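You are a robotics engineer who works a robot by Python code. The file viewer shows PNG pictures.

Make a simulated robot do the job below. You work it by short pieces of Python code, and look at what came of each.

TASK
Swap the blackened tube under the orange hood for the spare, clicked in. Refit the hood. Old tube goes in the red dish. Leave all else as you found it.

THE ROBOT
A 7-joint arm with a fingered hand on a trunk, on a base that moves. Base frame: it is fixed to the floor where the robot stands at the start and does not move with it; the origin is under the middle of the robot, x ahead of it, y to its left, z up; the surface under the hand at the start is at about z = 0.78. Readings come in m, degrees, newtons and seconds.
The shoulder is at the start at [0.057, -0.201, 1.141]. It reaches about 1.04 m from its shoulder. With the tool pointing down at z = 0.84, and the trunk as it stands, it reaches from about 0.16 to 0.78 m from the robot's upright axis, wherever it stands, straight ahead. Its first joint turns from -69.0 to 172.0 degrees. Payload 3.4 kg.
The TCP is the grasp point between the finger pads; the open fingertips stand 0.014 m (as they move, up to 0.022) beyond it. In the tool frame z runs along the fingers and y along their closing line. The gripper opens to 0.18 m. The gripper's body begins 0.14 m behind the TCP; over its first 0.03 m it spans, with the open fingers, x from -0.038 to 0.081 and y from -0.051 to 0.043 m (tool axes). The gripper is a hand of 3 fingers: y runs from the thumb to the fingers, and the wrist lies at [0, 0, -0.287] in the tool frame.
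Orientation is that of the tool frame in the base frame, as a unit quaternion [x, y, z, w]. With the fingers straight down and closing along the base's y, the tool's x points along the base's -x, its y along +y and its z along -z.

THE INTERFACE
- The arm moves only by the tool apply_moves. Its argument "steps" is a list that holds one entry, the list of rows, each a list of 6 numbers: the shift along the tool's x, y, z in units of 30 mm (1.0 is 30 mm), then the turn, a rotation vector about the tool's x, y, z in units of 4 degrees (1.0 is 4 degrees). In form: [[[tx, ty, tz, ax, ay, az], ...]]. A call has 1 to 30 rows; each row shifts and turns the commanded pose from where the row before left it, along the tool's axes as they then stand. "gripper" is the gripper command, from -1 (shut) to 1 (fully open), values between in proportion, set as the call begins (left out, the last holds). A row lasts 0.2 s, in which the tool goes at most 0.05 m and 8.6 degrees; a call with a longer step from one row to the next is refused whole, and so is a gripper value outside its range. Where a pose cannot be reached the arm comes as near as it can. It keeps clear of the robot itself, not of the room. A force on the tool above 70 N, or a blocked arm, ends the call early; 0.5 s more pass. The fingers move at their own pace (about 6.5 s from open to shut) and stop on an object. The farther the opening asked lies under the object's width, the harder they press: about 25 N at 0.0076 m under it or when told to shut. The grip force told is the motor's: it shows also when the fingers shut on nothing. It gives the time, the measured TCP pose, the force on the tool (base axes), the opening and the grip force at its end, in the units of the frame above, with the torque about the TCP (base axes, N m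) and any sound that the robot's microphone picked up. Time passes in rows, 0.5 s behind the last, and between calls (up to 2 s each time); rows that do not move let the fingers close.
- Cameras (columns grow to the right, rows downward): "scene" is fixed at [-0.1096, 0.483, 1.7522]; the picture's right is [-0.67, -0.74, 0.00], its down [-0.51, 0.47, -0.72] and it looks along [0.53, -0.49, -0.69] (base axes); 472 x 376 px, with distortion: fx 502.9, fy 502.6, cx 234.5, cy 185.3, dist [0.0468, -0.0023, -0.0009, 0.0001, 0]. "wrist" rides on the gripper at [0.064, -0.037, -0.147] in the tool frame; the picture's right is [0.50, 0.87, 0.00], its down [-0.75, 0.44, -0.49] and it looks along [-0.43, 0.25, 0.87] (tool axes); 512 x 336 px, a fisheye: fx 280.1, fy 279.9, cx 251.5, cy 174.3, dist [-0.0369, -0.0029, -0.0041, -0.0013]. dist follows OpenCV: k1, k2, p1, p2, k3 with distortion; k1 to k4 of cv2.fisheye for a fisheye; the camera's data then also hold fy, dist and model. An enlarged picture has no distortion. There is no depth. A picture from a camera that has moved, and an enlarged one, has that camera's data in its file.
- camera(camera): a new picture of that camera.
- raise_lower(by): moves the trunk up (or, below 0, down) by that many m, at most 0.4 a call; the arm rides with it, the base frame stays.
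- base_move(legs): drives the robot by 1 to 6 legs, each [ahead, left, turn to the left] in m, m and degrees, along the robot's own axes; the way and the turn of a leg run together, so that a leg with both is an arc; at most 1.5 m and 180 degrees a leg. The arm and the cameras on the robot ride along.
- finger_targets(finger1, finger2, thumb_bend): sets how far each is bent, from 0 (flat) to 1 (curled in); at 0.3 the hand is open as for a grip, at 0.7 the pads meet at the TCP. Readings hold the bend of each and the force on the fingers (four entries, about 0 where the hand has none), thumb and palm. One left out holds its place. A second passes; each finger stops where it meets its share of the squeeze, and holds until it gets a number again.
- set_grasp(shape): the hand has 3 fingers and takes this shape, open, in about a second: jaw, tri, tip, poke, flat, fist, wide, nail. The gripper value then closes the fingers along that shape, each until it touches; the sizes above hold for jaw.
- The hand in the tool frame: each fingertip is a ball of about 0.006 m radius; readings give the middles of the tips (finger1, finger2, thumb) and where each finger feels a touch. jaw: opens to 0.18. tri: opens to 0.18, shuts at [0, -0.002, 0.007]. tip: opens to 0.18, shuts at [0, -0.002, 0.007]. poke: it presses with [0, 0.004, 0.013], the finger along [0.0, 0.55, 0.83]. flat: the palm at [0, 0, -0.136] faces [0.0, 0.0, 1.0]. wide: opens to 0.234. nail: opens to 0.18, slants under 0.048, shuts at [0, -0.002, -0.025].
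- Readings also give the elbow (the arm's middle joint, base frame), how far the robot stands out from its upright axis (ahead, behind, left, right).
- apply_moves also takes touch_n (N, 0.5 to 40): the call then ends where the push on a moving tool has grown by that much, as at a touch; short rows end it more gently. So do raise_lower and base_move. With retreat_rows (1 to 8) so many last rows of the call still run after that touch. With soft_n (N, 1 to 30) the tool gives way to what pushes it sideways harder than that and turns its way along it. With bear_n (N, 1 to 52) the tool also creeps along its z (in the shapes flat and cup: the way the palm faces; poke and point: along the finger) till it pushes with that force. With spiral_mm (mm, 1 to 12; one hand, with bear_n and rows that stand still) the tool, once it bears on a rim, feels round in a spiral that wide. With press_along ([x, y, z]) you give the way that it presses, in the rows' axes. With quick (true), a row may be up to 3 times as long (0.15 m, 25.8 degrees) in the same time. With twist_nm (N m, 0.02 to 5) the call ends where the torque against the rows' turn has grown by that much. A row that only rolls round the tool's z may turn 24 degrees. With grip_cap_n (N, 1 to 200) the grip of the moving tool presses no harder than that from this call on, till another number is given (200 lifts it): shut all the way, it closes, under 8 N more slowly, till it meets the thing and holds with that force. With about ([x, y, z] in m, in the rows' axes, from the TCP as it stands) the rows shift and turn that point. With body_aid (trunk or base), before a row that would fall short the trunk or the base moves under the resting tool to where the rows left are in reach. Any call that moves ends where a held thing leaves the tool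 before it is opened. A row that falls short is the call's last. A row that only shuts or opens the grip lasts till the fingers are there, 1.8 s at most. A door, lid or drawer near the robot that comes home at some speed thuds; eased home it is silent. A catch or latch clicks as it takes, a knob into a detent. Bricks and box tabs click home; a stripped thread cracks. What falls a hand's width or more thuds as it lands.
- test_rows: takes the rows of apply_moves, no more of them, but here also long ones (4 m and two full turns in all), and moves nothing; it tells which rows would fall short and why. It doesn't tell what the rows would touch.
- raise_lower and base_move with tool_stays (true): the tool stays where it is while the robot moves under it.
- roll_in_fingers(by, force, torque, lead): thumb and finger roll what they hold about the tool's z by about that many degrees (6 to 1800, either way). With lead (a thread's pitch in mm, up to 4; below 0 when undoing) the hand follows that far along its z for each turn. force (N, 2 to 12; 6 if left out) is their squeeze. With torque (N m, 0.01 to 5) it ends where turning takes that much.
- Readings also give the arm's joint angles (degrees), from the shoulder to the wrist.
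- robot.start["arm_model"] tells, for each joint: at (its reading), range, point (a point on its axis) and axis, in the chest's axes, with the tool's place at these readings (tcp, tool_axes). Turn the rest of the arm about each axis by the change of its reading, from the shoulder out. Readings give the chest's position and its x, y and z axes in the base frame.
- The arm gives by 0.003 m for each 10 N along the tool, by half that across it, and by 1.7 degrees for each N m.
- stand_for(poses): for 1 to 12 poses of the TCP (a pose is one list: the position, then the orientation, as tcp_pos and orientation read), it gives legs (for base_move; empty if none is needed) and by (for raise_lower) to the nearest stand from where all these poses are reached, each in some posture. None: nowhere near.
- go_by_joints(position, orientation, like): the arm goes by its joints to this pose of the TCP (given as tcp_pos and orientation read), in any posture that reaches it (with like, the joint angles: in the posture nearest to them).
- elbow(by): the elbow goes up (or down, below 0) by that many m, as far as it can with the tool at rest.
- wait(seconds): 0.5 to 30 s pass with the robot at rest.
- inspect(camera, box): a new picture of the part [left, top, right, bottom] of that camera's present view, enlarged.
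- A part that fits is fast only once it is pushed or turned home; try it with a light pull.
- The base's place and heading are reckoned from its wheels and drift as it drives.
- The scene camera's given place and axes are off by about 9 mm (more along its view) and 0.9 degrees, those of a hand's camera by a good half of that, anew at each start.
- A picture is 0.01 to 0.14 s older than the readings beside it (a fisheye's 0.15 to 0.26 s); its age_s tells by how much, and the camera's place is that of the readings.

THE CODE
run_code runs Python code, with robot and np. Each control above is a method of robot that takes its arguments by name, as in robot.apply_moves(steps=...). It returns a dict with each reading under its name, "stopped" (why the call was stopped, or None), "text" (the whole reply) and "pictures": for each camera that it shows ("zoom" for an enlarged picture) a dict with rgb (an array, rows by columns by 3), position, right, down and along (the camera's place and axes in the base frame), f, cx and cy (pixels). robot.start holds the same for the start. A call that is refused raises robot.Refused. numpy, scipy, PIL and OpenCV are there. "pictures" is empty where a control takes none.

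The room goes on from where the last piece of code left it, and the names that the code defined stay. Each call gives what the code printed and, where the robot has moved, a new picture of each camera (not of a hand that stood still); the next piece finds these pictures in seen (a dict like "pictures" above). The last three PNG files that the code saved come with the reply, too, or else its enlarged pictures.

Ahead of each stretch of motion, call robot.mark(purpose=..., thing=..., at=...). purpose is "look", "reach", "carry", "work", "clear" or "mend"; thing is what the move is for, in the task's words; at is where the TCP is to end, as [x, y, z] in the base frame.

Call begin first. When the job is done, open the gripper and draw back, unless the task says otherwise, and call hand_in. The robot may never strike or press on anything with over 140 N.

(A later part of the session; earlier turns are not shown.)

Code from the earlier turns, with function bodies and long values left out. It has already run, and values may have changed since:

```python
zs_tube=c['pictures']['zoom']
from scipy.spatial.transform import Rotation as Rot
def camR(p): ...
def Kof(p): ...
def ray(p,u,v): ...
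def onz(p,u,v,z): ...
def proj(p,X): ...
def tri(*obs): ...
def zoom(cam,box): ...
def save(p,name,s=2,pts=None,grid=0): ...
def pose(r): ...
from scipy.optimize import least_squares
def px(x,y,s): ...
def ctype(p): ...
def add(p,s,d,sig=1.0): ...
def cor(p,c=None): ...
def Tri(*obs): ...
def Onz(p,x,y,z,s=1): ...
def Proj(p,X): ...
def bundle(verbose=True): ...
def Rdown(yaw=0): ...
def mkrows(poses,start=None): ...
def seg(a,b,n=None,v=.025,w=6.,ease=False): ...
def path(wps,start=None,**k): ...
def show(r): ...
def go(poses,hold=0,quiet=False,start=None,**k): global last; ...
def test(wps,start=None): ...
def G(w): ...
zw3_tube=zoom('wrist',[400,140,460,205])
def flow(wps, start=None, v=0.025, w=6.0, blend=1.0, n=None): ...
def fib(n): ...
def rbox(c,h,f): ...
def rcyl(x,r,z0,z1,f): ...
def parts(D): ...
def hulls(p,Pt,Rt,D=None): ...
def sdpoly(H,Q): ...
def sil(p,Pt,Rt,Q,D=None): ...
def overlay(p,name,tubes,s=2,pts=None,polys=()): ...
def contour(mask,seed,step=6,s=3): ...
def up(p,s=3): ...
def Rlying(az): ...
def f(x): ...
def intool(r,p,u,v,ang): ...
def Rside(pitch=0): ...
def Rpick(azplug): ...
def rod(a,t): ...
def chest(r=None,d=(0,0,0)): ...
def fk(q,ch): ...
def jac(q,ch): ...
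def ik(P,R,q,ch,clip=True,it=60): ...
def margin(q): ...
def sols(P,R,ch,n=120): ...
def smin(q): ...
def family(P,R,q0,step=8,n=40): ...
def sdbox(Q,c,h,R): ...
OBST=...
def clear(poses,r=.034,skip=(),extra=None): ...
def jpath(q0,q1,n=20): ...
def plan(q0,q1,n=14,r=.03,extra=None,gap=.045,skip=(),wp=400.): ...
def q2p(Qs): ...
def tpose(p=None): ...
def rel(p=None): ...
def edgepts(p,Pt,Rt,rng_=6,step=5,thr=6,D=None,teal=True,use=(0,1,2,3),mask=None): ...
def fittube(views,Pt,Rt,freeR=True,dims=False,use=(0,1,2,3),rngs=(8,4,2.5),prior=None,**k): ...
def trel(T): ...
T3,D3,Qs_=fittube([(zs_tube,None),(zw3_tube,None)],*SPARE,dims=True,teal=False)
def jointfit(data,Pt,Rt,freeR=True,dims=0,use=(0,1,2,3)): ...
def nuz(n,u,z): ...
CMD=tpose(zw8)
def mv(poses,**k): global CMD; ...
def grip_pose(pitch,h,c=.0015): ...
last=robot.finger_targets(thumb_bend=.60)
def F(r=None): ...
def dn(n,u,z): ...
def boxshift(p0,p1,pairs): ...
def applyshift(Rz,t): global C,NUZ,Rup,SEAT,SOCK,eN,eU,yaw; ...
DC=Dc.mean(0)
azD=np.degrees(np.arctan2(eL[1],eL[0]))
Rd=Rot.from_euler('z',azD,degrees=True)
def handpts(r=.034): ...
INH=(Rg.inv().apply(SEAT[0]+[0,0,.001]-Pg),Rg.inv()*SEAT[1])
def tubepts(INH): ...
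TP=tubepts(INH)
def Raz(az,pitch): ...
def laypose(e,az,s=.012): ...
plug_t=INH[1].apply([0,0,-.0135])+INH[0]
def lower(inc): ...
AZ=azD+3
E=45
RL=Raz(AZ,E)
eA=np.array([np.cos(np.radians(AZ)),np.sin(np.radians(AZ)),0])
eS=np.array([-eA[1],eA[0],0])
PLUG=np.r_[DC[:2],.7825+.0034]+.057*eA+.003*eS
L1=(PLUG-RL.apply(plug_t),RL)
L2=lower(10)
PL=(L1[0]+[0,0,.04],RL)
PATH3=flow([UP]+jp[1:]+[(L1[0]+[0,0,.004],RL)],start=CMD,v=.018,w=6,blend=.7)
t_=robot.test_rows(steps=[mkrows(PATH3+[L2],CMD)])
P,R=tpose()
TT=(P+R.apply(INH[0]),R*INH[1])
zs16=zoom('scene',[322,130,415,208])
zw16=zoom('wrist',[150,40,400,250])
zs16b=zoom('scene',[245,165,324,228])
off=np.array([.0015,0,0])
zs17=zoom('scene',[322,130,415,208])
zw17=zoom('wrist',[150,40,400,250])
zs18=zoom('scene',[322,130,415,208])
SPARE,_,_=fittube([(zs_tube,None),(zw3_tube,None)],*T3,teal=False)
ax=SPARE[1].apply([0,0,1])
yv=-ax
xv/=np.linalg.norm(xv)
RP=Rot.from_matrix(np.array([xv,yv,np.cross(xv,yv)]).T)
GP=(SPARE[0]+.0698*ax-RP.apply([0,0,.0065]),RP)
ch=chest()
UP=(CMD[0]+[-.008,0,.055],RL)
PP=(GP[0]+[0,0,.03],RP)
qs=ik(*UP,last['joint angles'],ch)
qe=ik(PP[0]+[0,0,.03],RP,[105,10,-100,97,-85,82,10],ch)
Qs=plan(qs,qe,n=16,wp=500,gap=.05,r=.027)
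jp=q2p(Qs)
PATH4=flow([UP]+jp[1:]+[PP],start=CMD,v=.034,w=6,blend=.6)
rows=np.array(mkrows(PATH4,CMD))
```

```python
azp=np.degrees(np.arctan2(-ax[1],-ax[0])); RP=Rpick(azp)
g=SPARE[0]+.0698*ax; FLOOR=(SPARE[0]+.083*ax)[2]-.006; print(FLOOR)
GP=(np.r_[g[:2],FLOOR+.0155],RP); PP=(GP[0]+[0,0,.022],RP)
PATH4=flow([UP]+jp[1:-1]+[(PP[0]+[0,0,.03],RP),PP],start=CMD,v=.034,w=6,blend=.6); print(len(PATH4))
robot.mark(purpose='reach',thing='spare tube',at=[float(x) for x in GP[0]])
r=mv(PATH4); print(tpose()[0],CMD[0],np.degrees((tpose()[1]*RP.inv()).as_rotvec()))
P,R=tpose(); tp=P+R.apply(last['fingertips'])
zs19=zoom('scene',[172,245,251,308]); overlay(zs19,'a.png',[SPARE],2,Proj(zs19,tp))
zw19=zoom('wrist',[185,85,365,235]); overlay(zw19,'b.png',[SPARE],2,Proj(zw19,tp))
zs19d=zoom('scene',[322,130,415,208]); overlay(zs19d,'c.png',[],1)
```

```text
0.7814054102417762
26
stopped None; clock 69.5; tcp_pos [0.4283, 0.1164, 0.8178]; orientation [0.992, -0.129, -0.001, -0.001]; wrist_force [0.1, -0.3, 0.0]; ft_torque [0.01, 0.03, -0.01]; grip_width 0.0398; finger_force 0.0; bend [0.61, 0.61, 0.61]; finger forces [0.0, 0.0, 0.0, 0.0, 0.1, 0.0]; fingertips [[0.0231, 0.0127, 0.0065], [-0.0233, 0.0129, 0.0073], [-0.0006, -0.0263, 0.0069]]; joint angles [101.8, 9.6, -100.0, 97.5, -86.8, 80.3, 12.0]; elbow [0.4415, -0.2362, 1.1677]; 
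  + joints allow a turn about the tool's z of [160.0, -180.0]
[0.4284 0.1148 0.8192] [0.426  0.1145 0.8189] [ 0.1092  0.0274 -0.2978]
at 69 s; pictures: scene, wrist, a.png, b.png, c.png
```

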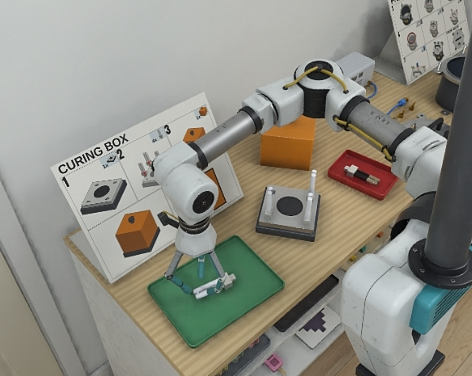

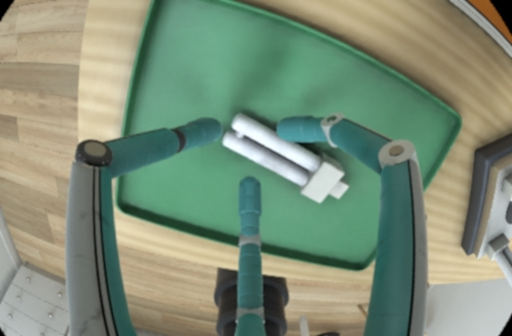

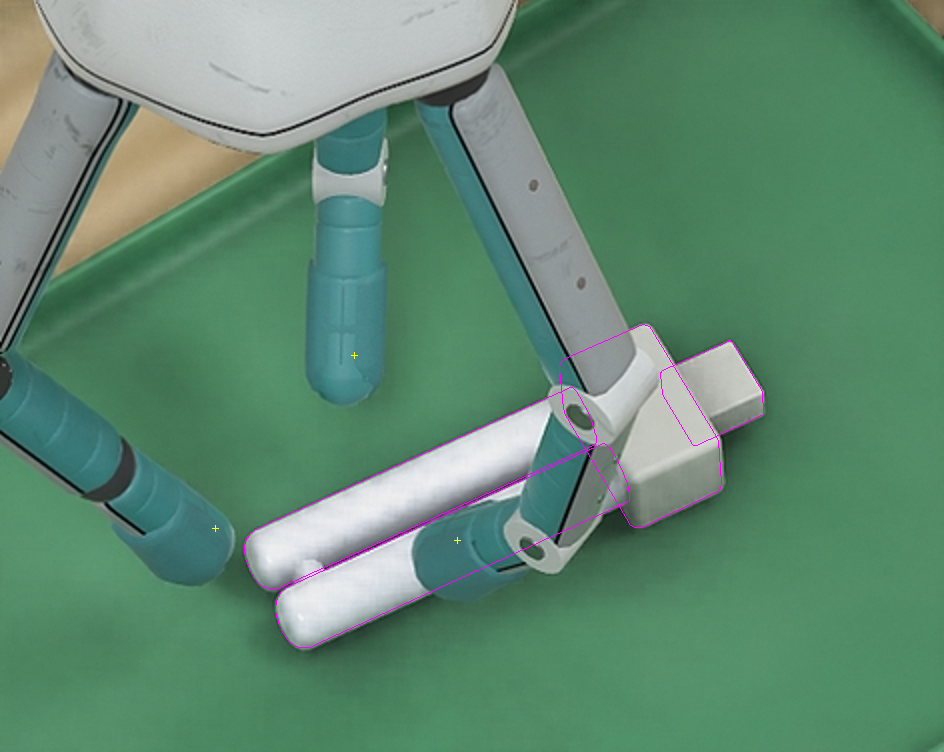

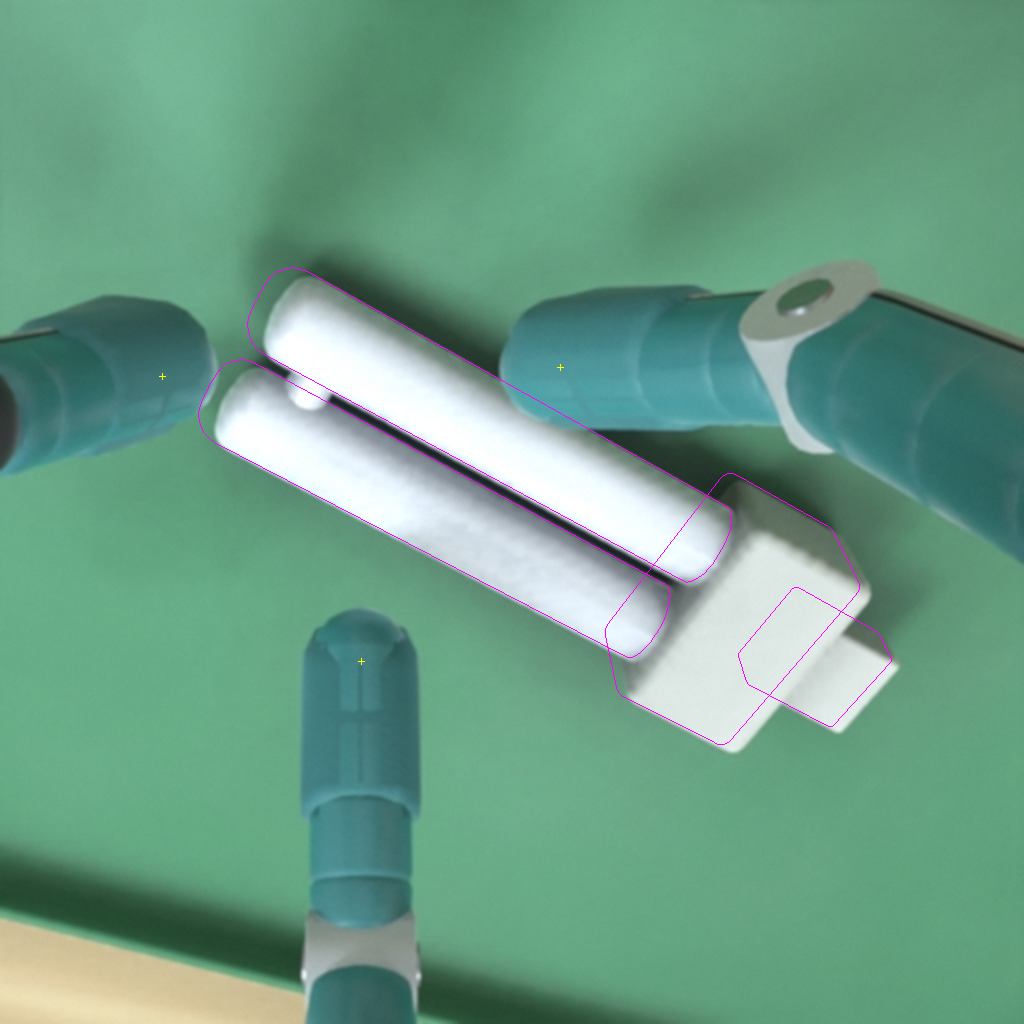

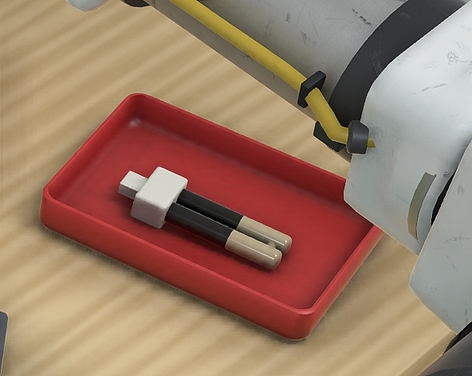

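```python
Tw,_,Qw=fittube([(zw19,None)],SPARE[0]-.002*ax,SPARE[1],freeR=False); print('wrist only',(Tw[0]-SPARE[0])*1e3)
Tw2,_,Qw=fittube([(zw19,None)],*Tw); print('wrist free',(Tw2[0]-SPARE[0])*1e3,np.degrees((Tw2[1]*SPARE[1].inv()).as_rotvec()))
tn=np.array([[.0228,.0131,.007],[-.0228,.0131,.007],[0,-.0263,.007]]); obs=np.array([px(345,368,2),px(449,556,2),px(199,544,2)])
P,R=tpose()
def f(d): return np.r_[(Proj(zs19,P+d*1e-3+R.apply(tn))-obs).ravel()/1.5,sil(zw19,SPARE[0]-d*1e-3,SPARE[1],Qw[0])/4]
s=least_squares(f,np.array([-1,2,0.]),loss='soft_l1'); dl=s.x*1e-3; print('hand really at reading +',s.x,f(s.x)[:6])
print('to go',(GP[0]-(P+dl))*1e3)
```

```text
fit n [226] med px 0.56 sd [0.0495 0.0413 0.0979]
wrist only [-0.86   -2.2446 -0.1338]
fit n [229] med px 0.22 sd [0.0516 0.0418 0.0987 0.2177 0.395  0.101 ]
wrist free [-0.8056 -1.8524 -0.0084] [ 1.9122 -3.6166 -1.1037]
hand really at reading + [ 0.4751  2.0983 -0.6427] [ 0.6669 -1.3946 -0.5343 -3.9714  1.6348 -3.6924]
to go [ -2.9188  -2.4069 -21.695 ]
at 69 s; pictures: none, as the robot has not moved
```

```python
d=np.array([-.0026,-.0024,0]); Rc=Rot.from_euler('z',.3,degrees=True)*CMD[1]
ps=[(CMD[0]+d*a+[0,0,-z],Rc) for a,z in ((.4,.004),(.8,.008),(1,.012),(1,.0155),(1,.018),(1,.0195),(1,.0205),(1,.0213),(1,.022),(1,.0227),(1,.0234),(1,.024))]
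c0=CMD; off19=tpose()[0]-CMD[0]
r=mv(ps,touch_n=1.5,gripper=G(.038)); print(tpose()[0],CMD[0])
P,R=tpose(); tp=P+R.apply(last['fingertips'])
zs20=zoom('scene',[172,245,251,308]); overlay(zs20,'a.png',[SPARE],2,Proj(zs20,tp))
zw20=zoom('wrist',[195,95,385,245]); overlay(zw20,'b.png',[SPARE],2,Proj(zw20,tp))
```

```text
stopped stopped in row 11: the force on the tool changed by as much as was asked; the commanded pose now lies on the row's line, as far along as the tool got; clock 72.3; tcp_pos [0.4258, 0.1127, 0.7979]; orientation [0.992, -0.125, 0.003, 0.002]; wrist_force [0.5, -0.6, 0.1]; ft_torque [0.0, -0.04, 0.01]; grip_width 0.0388; finger_force 0.0; bend [0.62, 0.61, 0.61]; finger forces [0.1, 0.0, 0.0, 0.0, 0.1, 0.0]; fingertips [[0.0221, 0.0127, 0.007], [-0.0223, 0.0133, 0.0071], [-0.0004, -0.0249, 0.0063]]; joint angles [101.0, 9.3, -102.1, 97.9, -88.3, 78.4, 12.4]; elbow [0.4438, -0.2322, 1.1632]; 
  + joints allow a turn about the tool's z of [160.0, -180.0]
  + stopped in row 11 the force on the tool changed by as much as was asked; the commanded pose now lies on the row's line, as far along as the tool got
[0.4265 0.114  0.7996] [0.4265 0.114  0.7996]
at 72 s; pictures: scene, wrist, a.png, b.png
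```

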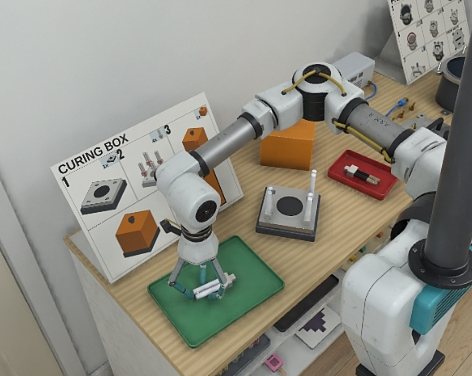

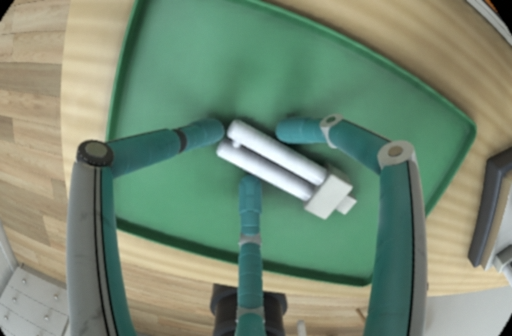

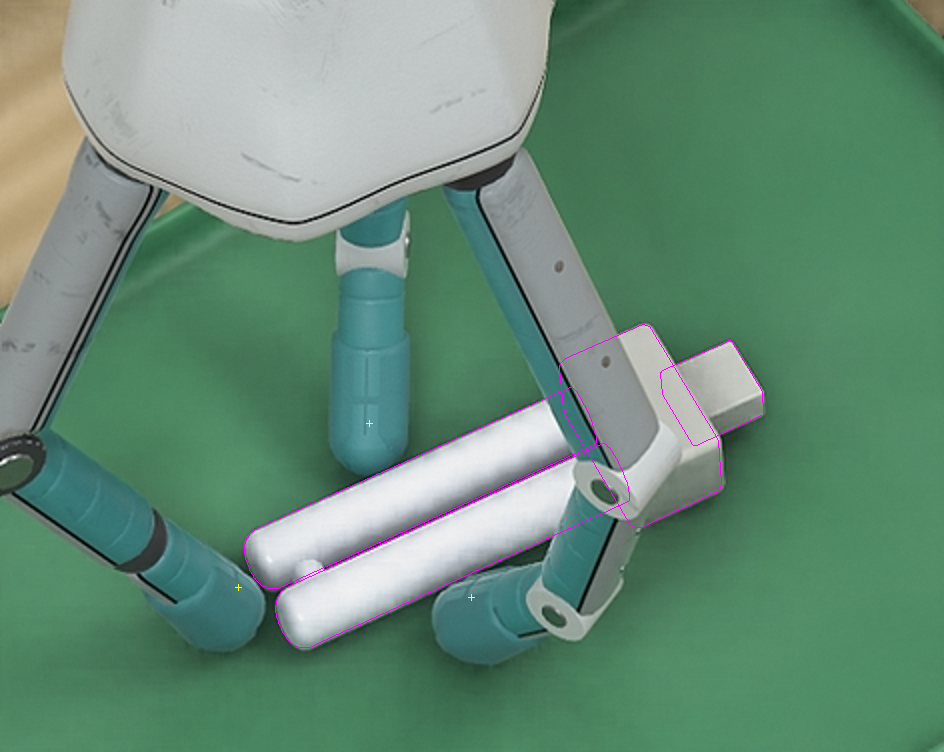

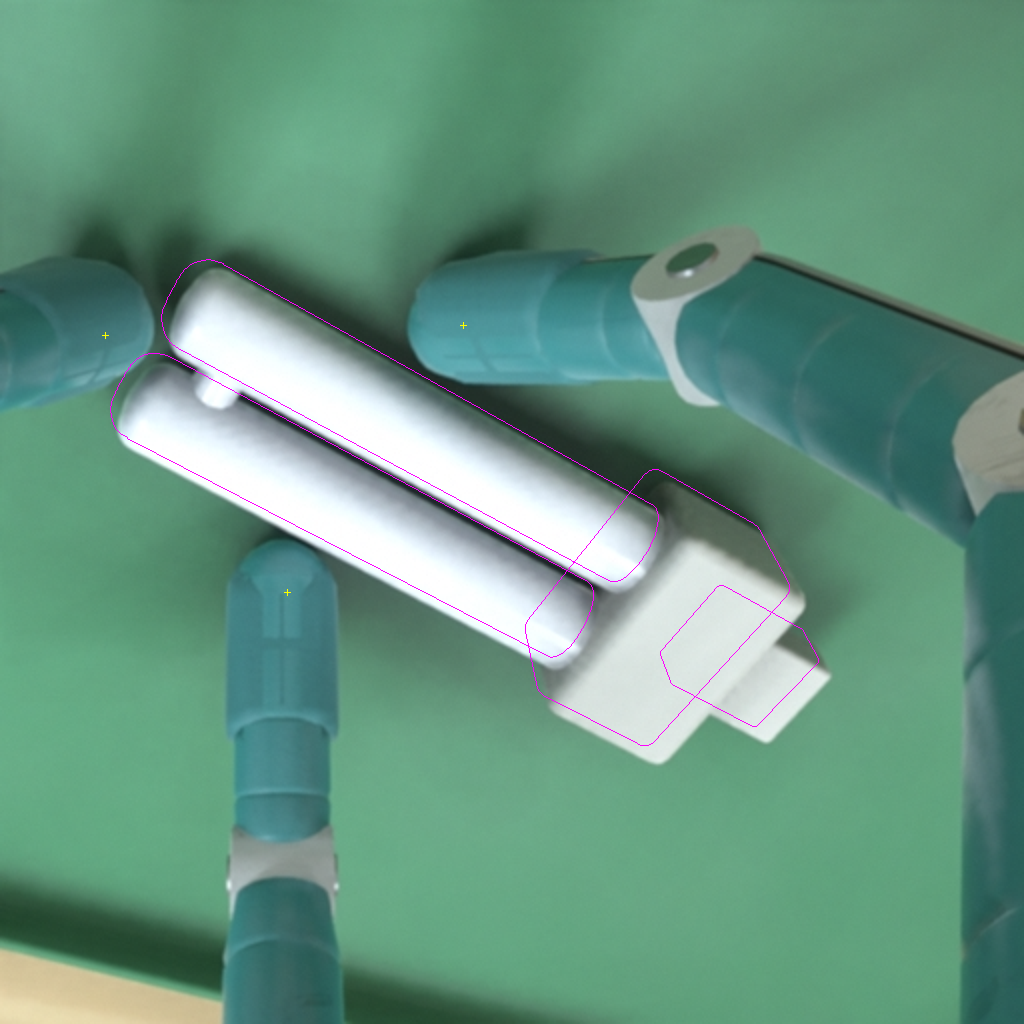

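```python
Tw,_,Qw=fittube([(zw20,None)],SPARE[0]-.002*ax+[0,0,.002],SPARE[1],freeR=False); print('wrist only',(Tw[0]-SPARE[0])*1e3)
P,R=tpose()
def inhand(T,P,R):
    a=R.inv().apply(T[1].apply([0,0,1])); 
    print('in tool mm: at 60',np.round(R.inv().apply(T[0]+T[1].apply([0,0,.06])-P)*1e3,1),'at 83',np.round(R.inv().apply(T[0]+T[1].apply([0,0,.083])-P)*1e3,1),'plug',np.round(R.inv().apply(T[0]+T[1].apply([0,0,-.0135])-P)*1e3,1),'axis',a,'wide',R.inv().apply(T[1].apply([1,0,0])))
inhand(Tw,P,R)
tn=np.array([[.022,.0127,.007],[-.022,.0127,.007],[0,-.0254,.007]]); obs=np.array([px(368,438,2),px(471,622,2),px(228,610,2)])
def f(d): return np.r_[(Proj(zs20,P+d*1e-3+R.apply(tn))-obs).ravel()/1.5,sil(zw20,SPARE[0]-d*1e-3,SPARE[1],Qw[0])/6]
s=least_squares(f,np.array([-1,2,0.]),loss='soft_l1'); dl=s.x*1e-3; print('hand really at reading +',s.x,f(s.x)[:6]); inhand(SPARE,P+dl,R)
overlay(zw20,'b.png',[Tw],2,Qw[0])
```

```text
fit n [216] med px 0.47 sd [0.0803 0.0979 0.1417]
wrist only [ 0.8613 -0.3015  4.648 ]
in tool mm: at 60 [0.2 9.5 6.7] at 83 [  0.2 -13.5   7.6] plug [-0.  82.9  3.8] axis [ 0.0027 -0.9993  0.0386] wide [-0.9999 -0.0023  0.0104]
hand really at reading + [-0.5318  0.7448 -4.1722] [ 0.6332  0.831  -1.0769 -2.6385  2.5053 -1.6133]
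in tool mm: at 60 [-0.  10.   7.2] at 83 [  0. -13.   8.] plug [-0.2 83.4  4.3] axis [ 0.0027 -0.9993  0.0386] wide [-0.9999 -0.0023  0.0104]
at 72 s; pictures: b.png
```

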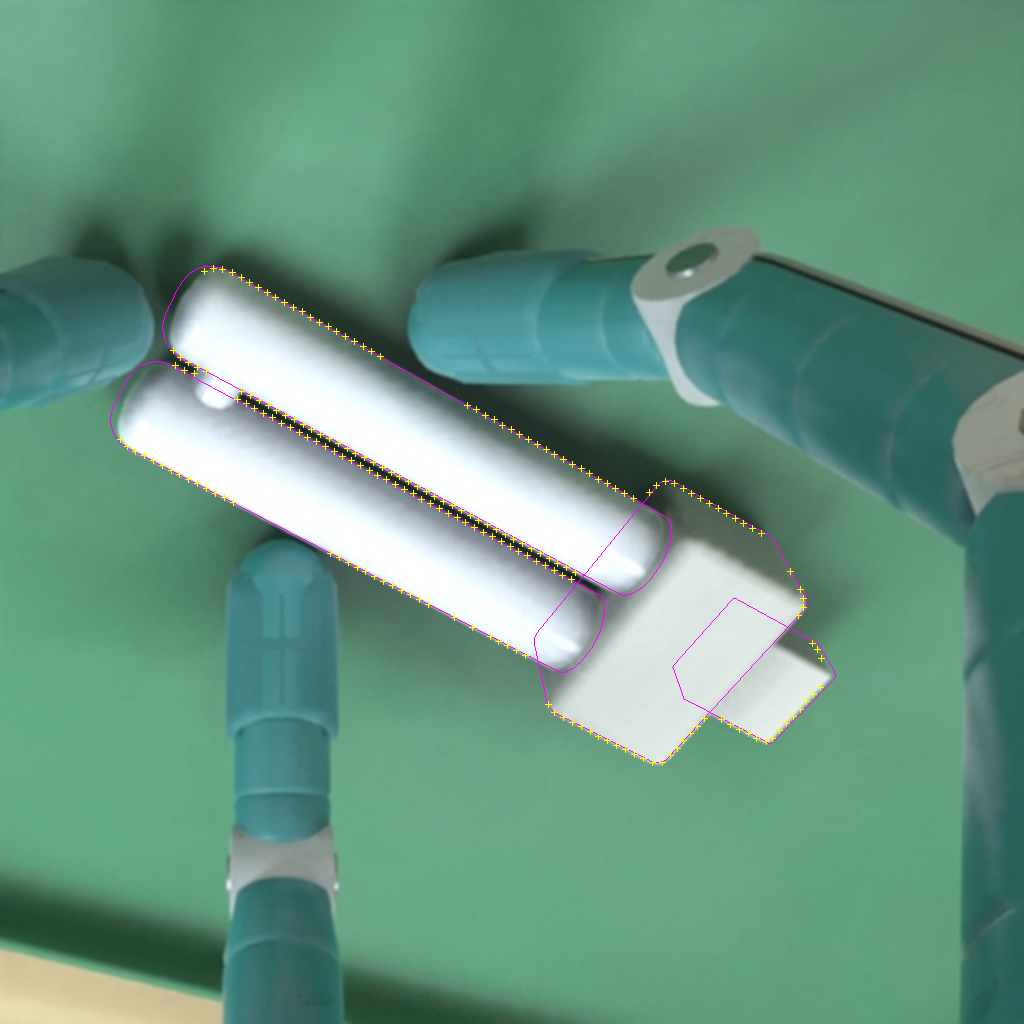

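```python
r=mv([CMD],hold=3,gripper=-1,grip_cap_n=5); print(tpose()[0])
P,R=tpose(); tp=P+R.apply(last['fingertips'])
zs21=zoom('scene',[172,245,251,308]); overlay(zs21,'a.png',[SPARE],2)
zw21=zoom('wrist',[195,95,385,245]); 
Tw,_,Qw=fittube([(zw21,None)],*Tw,rngs=(12,6,3)); inhand(Tw,P,R); overlay(zw21,'b.png',[Tw],2)
```

```text
stopped None; clock 73.8; tcp_pos [0.4258, 0.1128, 0.798]; orientation [0.992, -0.125, 0.003, 0.002]; wrist_force [-0.3, 1.2, 0.5]; ft_torque [0.0, 0.0, 0.01]; grip_width 0.0264; finger_force 5.2; bend [0.64, 0.64, 0.64]; finger forces [4.4, 4.3, 0.0, 0.1, 4.1, 0.0]; fingertips [[0.0165, 0.0089, 0.0072], [-0.0179, 0.0104, 0.0071], [0.0002, -0.0184, 0.0073]]; joint angles [101.1, 9.3, -102.1, 97.9, -88.3, 78.4, 12.4]; elbow [0.4438, -0.2322, 1.1632]; 
  + mean force [0.14, 0.0, 0.17]
  + touch [[0.013, 0.0095, 0.008], [-0.0132, 0.0098, 0.008], [0.0006, -0.0136, 0.0066]]
  + joints allow a turn about the tool's z of [160.0, -180.0]
[0.4265 0.1141 0.7998]
fit n [199] med px 0.17 sd [0.0645 0.0561 0.1057 0.2523 0.3634 0.116 ]
in tool mm: at 60 [ 0.7 13.2  4.7] at 83 [ 1.4 -9.8  4.6] plug [-1.5 86.6  5.1] axis [ 0.0303 -0.9995 -0.0051] wide [-0.9975 -0.0306  0.0639]
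at 74 s; pictures: scene, wrist, a.png, b.png
```

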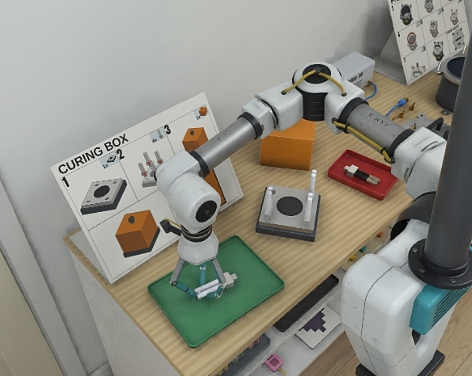

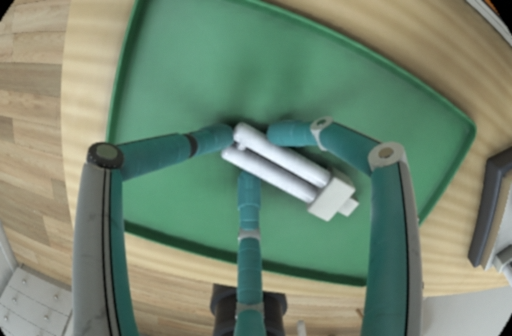

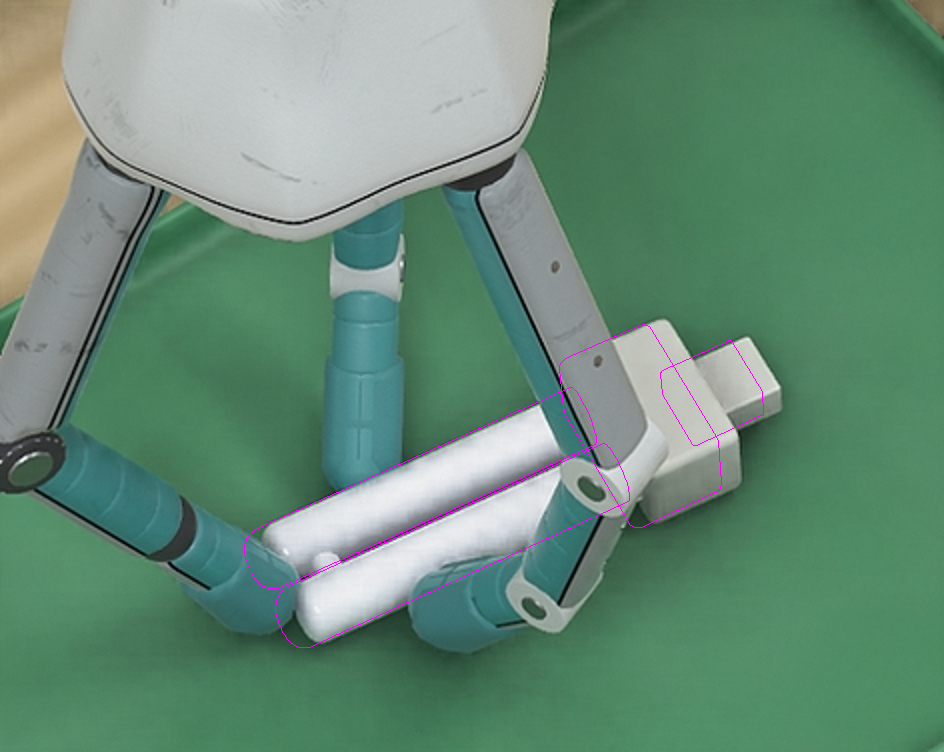

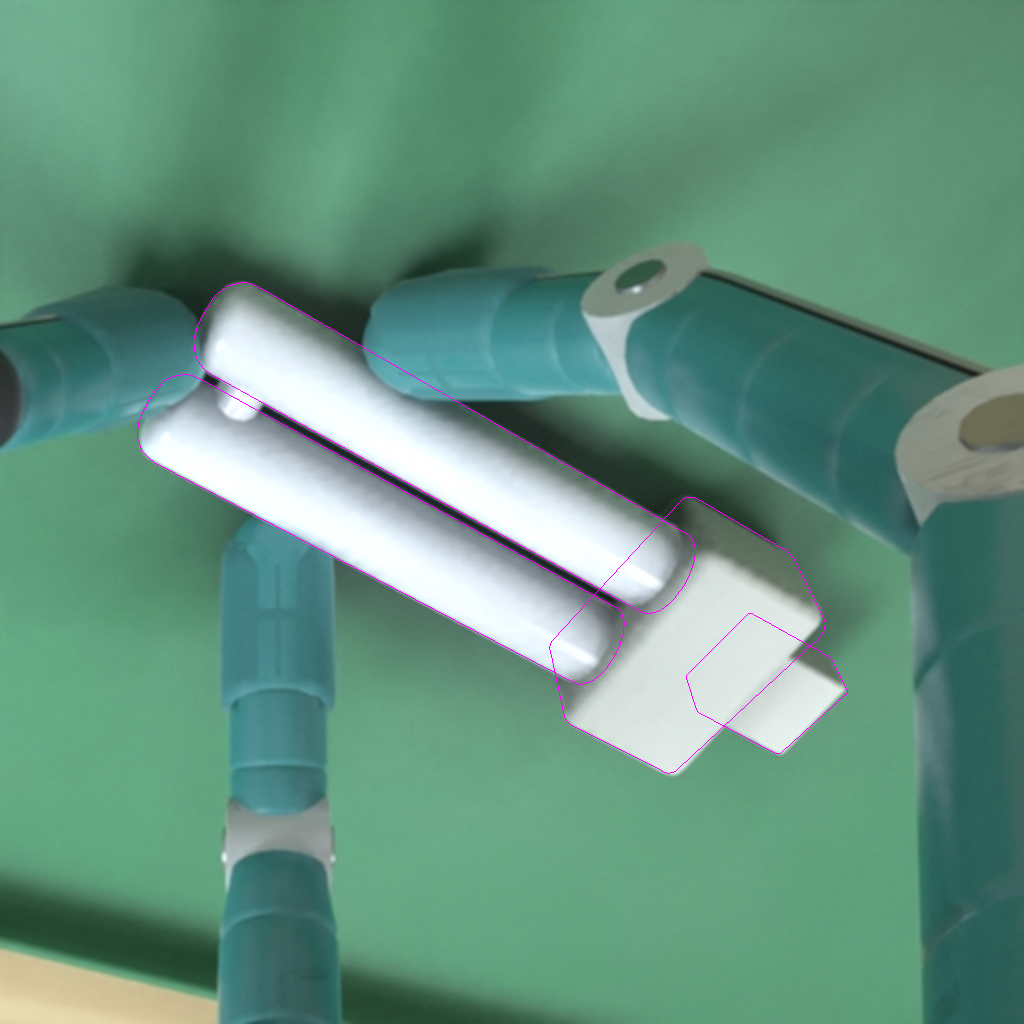

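```python
GS=nuz(-6,-1,74)
robot.mark(purpose='carry',thing='spare tube',at=[float(x) for x in GS])
r=mv(seg(CMD,(CMD[0]+[0,0,.011],CMD[1]),n=4)); print(tpose()[0])
zw22a=zoom('wrist',[195,95,385,245])
last=robot.wait(seconds=1.5); show(last)
zw22=zoom('wrist',[195,95,385,245]); zs22=zoom('scene',[172,245,251,308])
def shiftof(a,b,box):
    x0,y0,x1,y1=box; A=a['rgb'][...,0].astype(np.float32);B=b['rgb'][...,0].astype(np.float32)
    def cen(I):
        J=I[y0:y1,x0:x1]; m=np.clip((J-.72*J.max())/(.08*J.max()),0,1); yy,xx=np.mgrid[y0:y1,x0:x1]; return np.array([(m*xx).sum(),(m*yy).sum()])/m.sum(),m.sum()
    return cen(A),cen(B)
print(shiftof(zw21,zw22a,(40,120,450,400)),shiftof(zw22a,zw22,(40,120,450,400)))
Hh=(R.inv().apply(Tw[0]-P),R.inv()*Tw[1])
for z,n in ((zw22a,'a.png'),(zw22,'b.png')):
    P_,R_=tpose(z); overlay(z,n,[(P_+R_.apply(Hh[0]),R_*Hh[1])],2)
overlay(zs22,'c.png',[],2)
```

```text
stopped None; clock 75.2; tcp_pos [0.4257, 0.114, 0.8082]; orientation [0.992, -0.125, 0.003, 0.002]; wrist_force [0.1, 0.4, -0.7]; ft_torque [0.02, -0.03, 0.01]; grip_width 0.028; finger_force 4.4; bend [0.64, 0.64, 0.64]; finger forces [5.1, 4.8, 0.0, 0.0, 3.7, 0.0]; fingertips [[0.0166, 0.0101, 0.0066], [-0.0179, 0.0104, 0.0071], [0.0001, -0.017, 0.0055]]; joint angles [101.8, 9.5, -101.4, 98.2, -87.5, 79.1, 12.4]; elbow [0.4422, -0.2309, 1.1643]; 
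  + touch [[0.0133, 0.0096, 0.0079], [-0.0136, 0.0099, 0.0078], [0.0, -0.0131, 0.0064]]
  + joints allow a turn about the tool's z of [160.0, -180.0]
[0.4257 0.1138 0.8091]
stopped None; clock 76.7; tcp_pos [0.4258, 0.1139, 0.8083]; orientation [0.992, -0.125, 0.003, 0.002]; wrist_force [0.5, -0.3, -1.3]; ft_torque [-0.01, 0.01, -0.02]; grip_width 0.0264; finger_force 5.1; bend [0.64, 0.64, 0.65]; finger forces [5.2, 5.2, 0.0, 0.1, 2.7, 0.0]; fingertips [[0.0166, 0.0101, 0.0066], [-0.0184, 0.0106, 0.0069], [0.0003, -0.0178, 0.007]]; joint angles [101.8, 9.5, -101.4, 98.2, -87.5, 79.1, 12.4]; elbow [0.4422, -0.2309, 1.1643]; 
  + mean force [0.11, -0.02, -0.27]
  + touch [[0.0131, 0.0103, 0.0078], [-0.0126, 0.0114, 0.0087], [0.0006, -0.0136, 0.0069]]
((array([253.2987, 278.543 ]), np.float32(22572.793)), (array([251.3822, 273.4038]), np.float32(24066.047))) ((array([251.3822, 273.4038]), np.float32(24066.047)), (array([253.6831, 275.611 ]), np.float32(20764.582)))
at 77 s; pictures: scene, wrist, a.png, b.png, c.png
```

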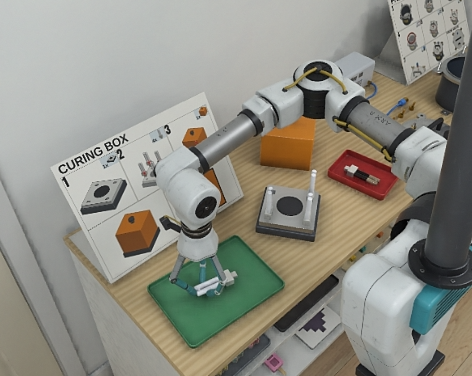

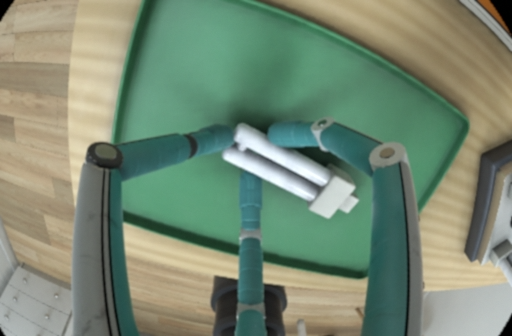

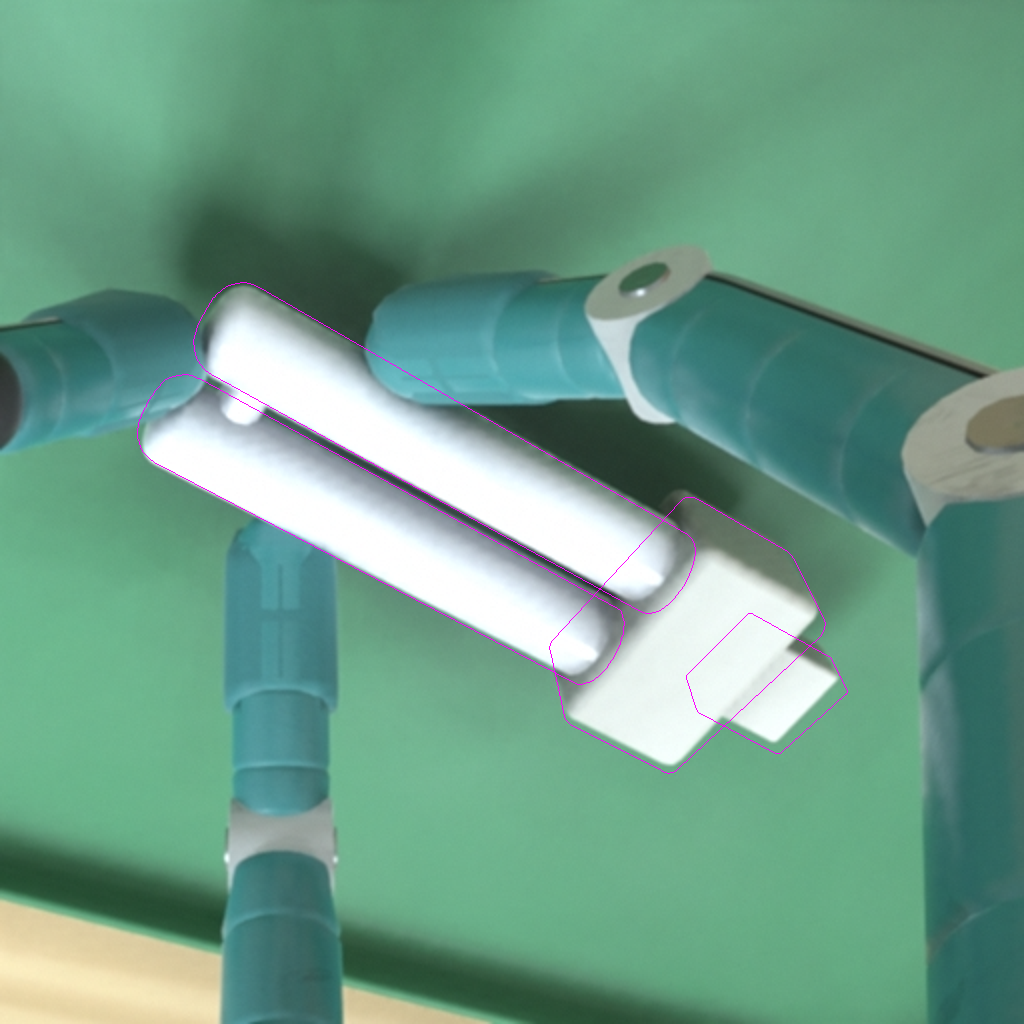

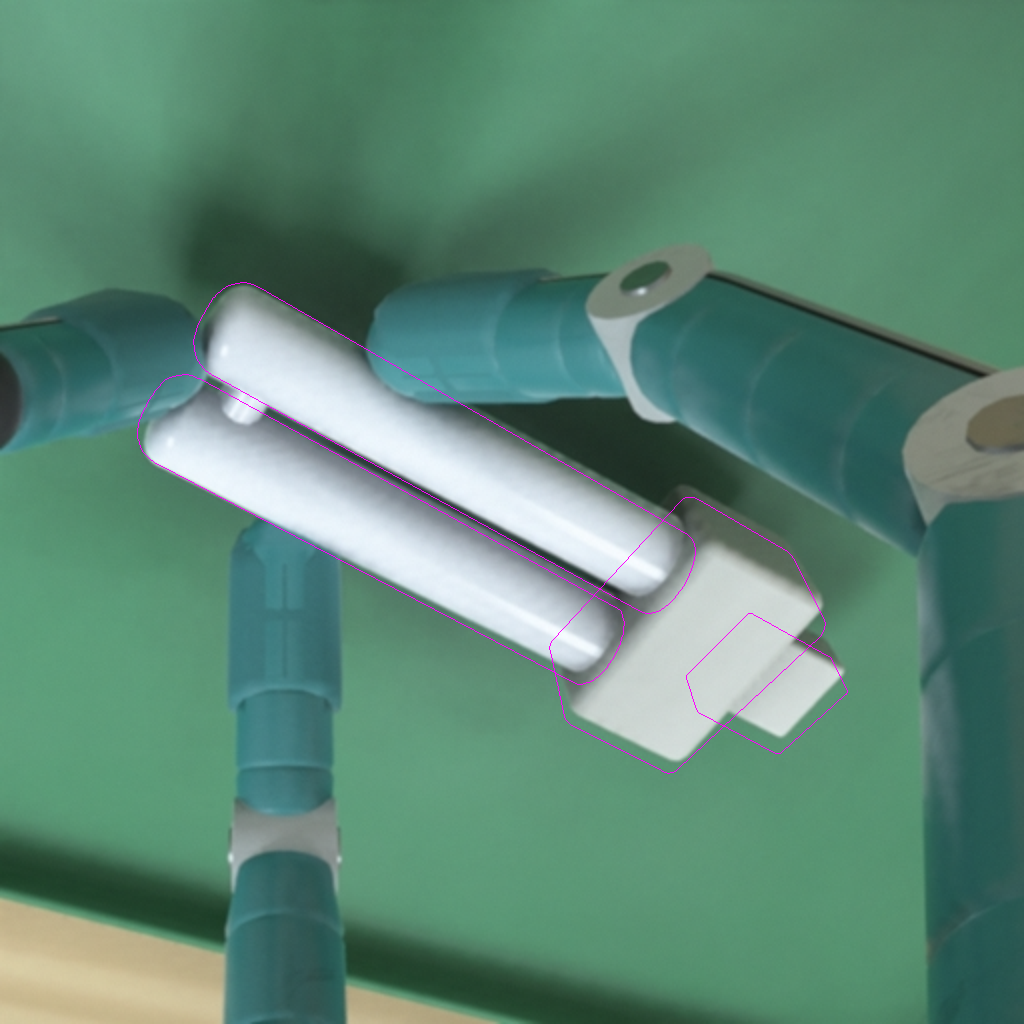

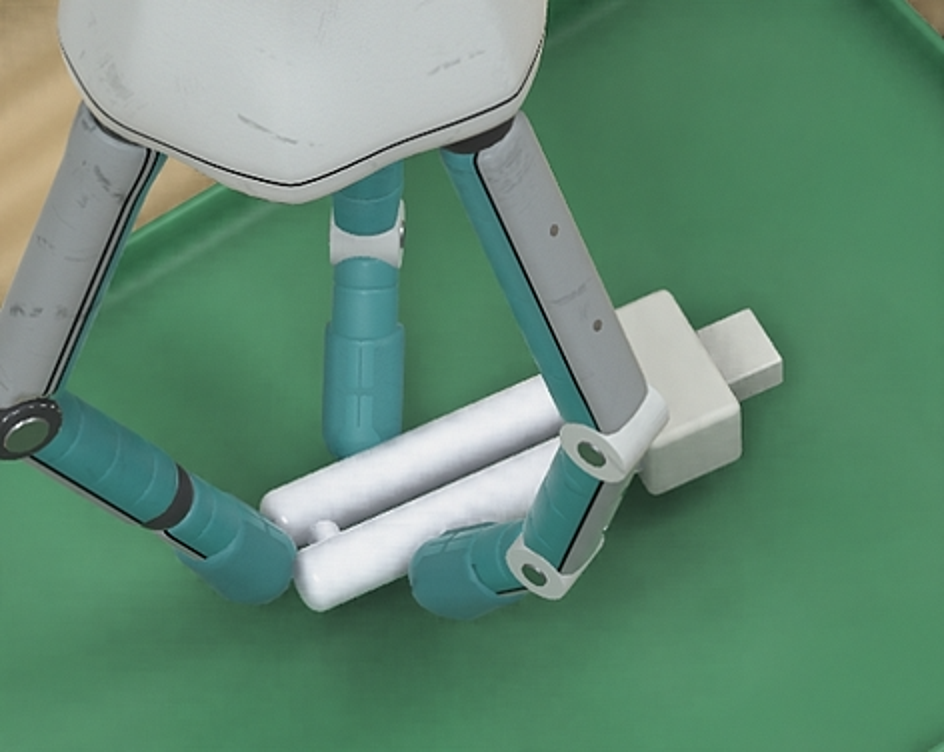

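```python
last=robot.wait(seconds=2.5); show(last)
zw23=zoom('wrist',[195,95,385,245]); zs23=zoom('scene',[172,245,251,308])
P_,R_=tpose(zw23); overlay(zw23,'a.png',[(P_+R_.apply(Hh[0]),R_*Hh[1])],2); overlay(zs23,'c.png',[],2)
```

```text
stopped None; clock 79.2; tcp_pos [0.4258, 0.1139, 0.8083]; orientation [0.992, -0.125, 0.003, 0.002]; wrist_force [-0.1, -0.7, -0.5]; ft_torque [0.0, 0.0, -0.04]; grip_width 0.0264; finger_force 5.1; bend [0.64, 0.64, 0.65]; finger forces [5.1, 5.1, 0.0, 0.1, 2.6, 0.0]; fingertips [[0.0166, 0.0101, 0.0066], [-0.0184, 0.0106, 0.0069], [0.0003, -0.0178, 0.007]]; joint angles [101.8, 9.5, -101.4, 98.2, -87.5, 79.1, 12.4]; elbow [0.4422, -0.2309, 1.1643]; 
  + mean force [0.08, 0.06, -0.34]
  + touch [[0.0132, 0.0102, 0.0079], [-0.0122, 0.0118, 0.0075], [-0.0001, -0.0141, 0.0067]]
at 79 s; pictures: scene, wrist, a.png, c.png
```

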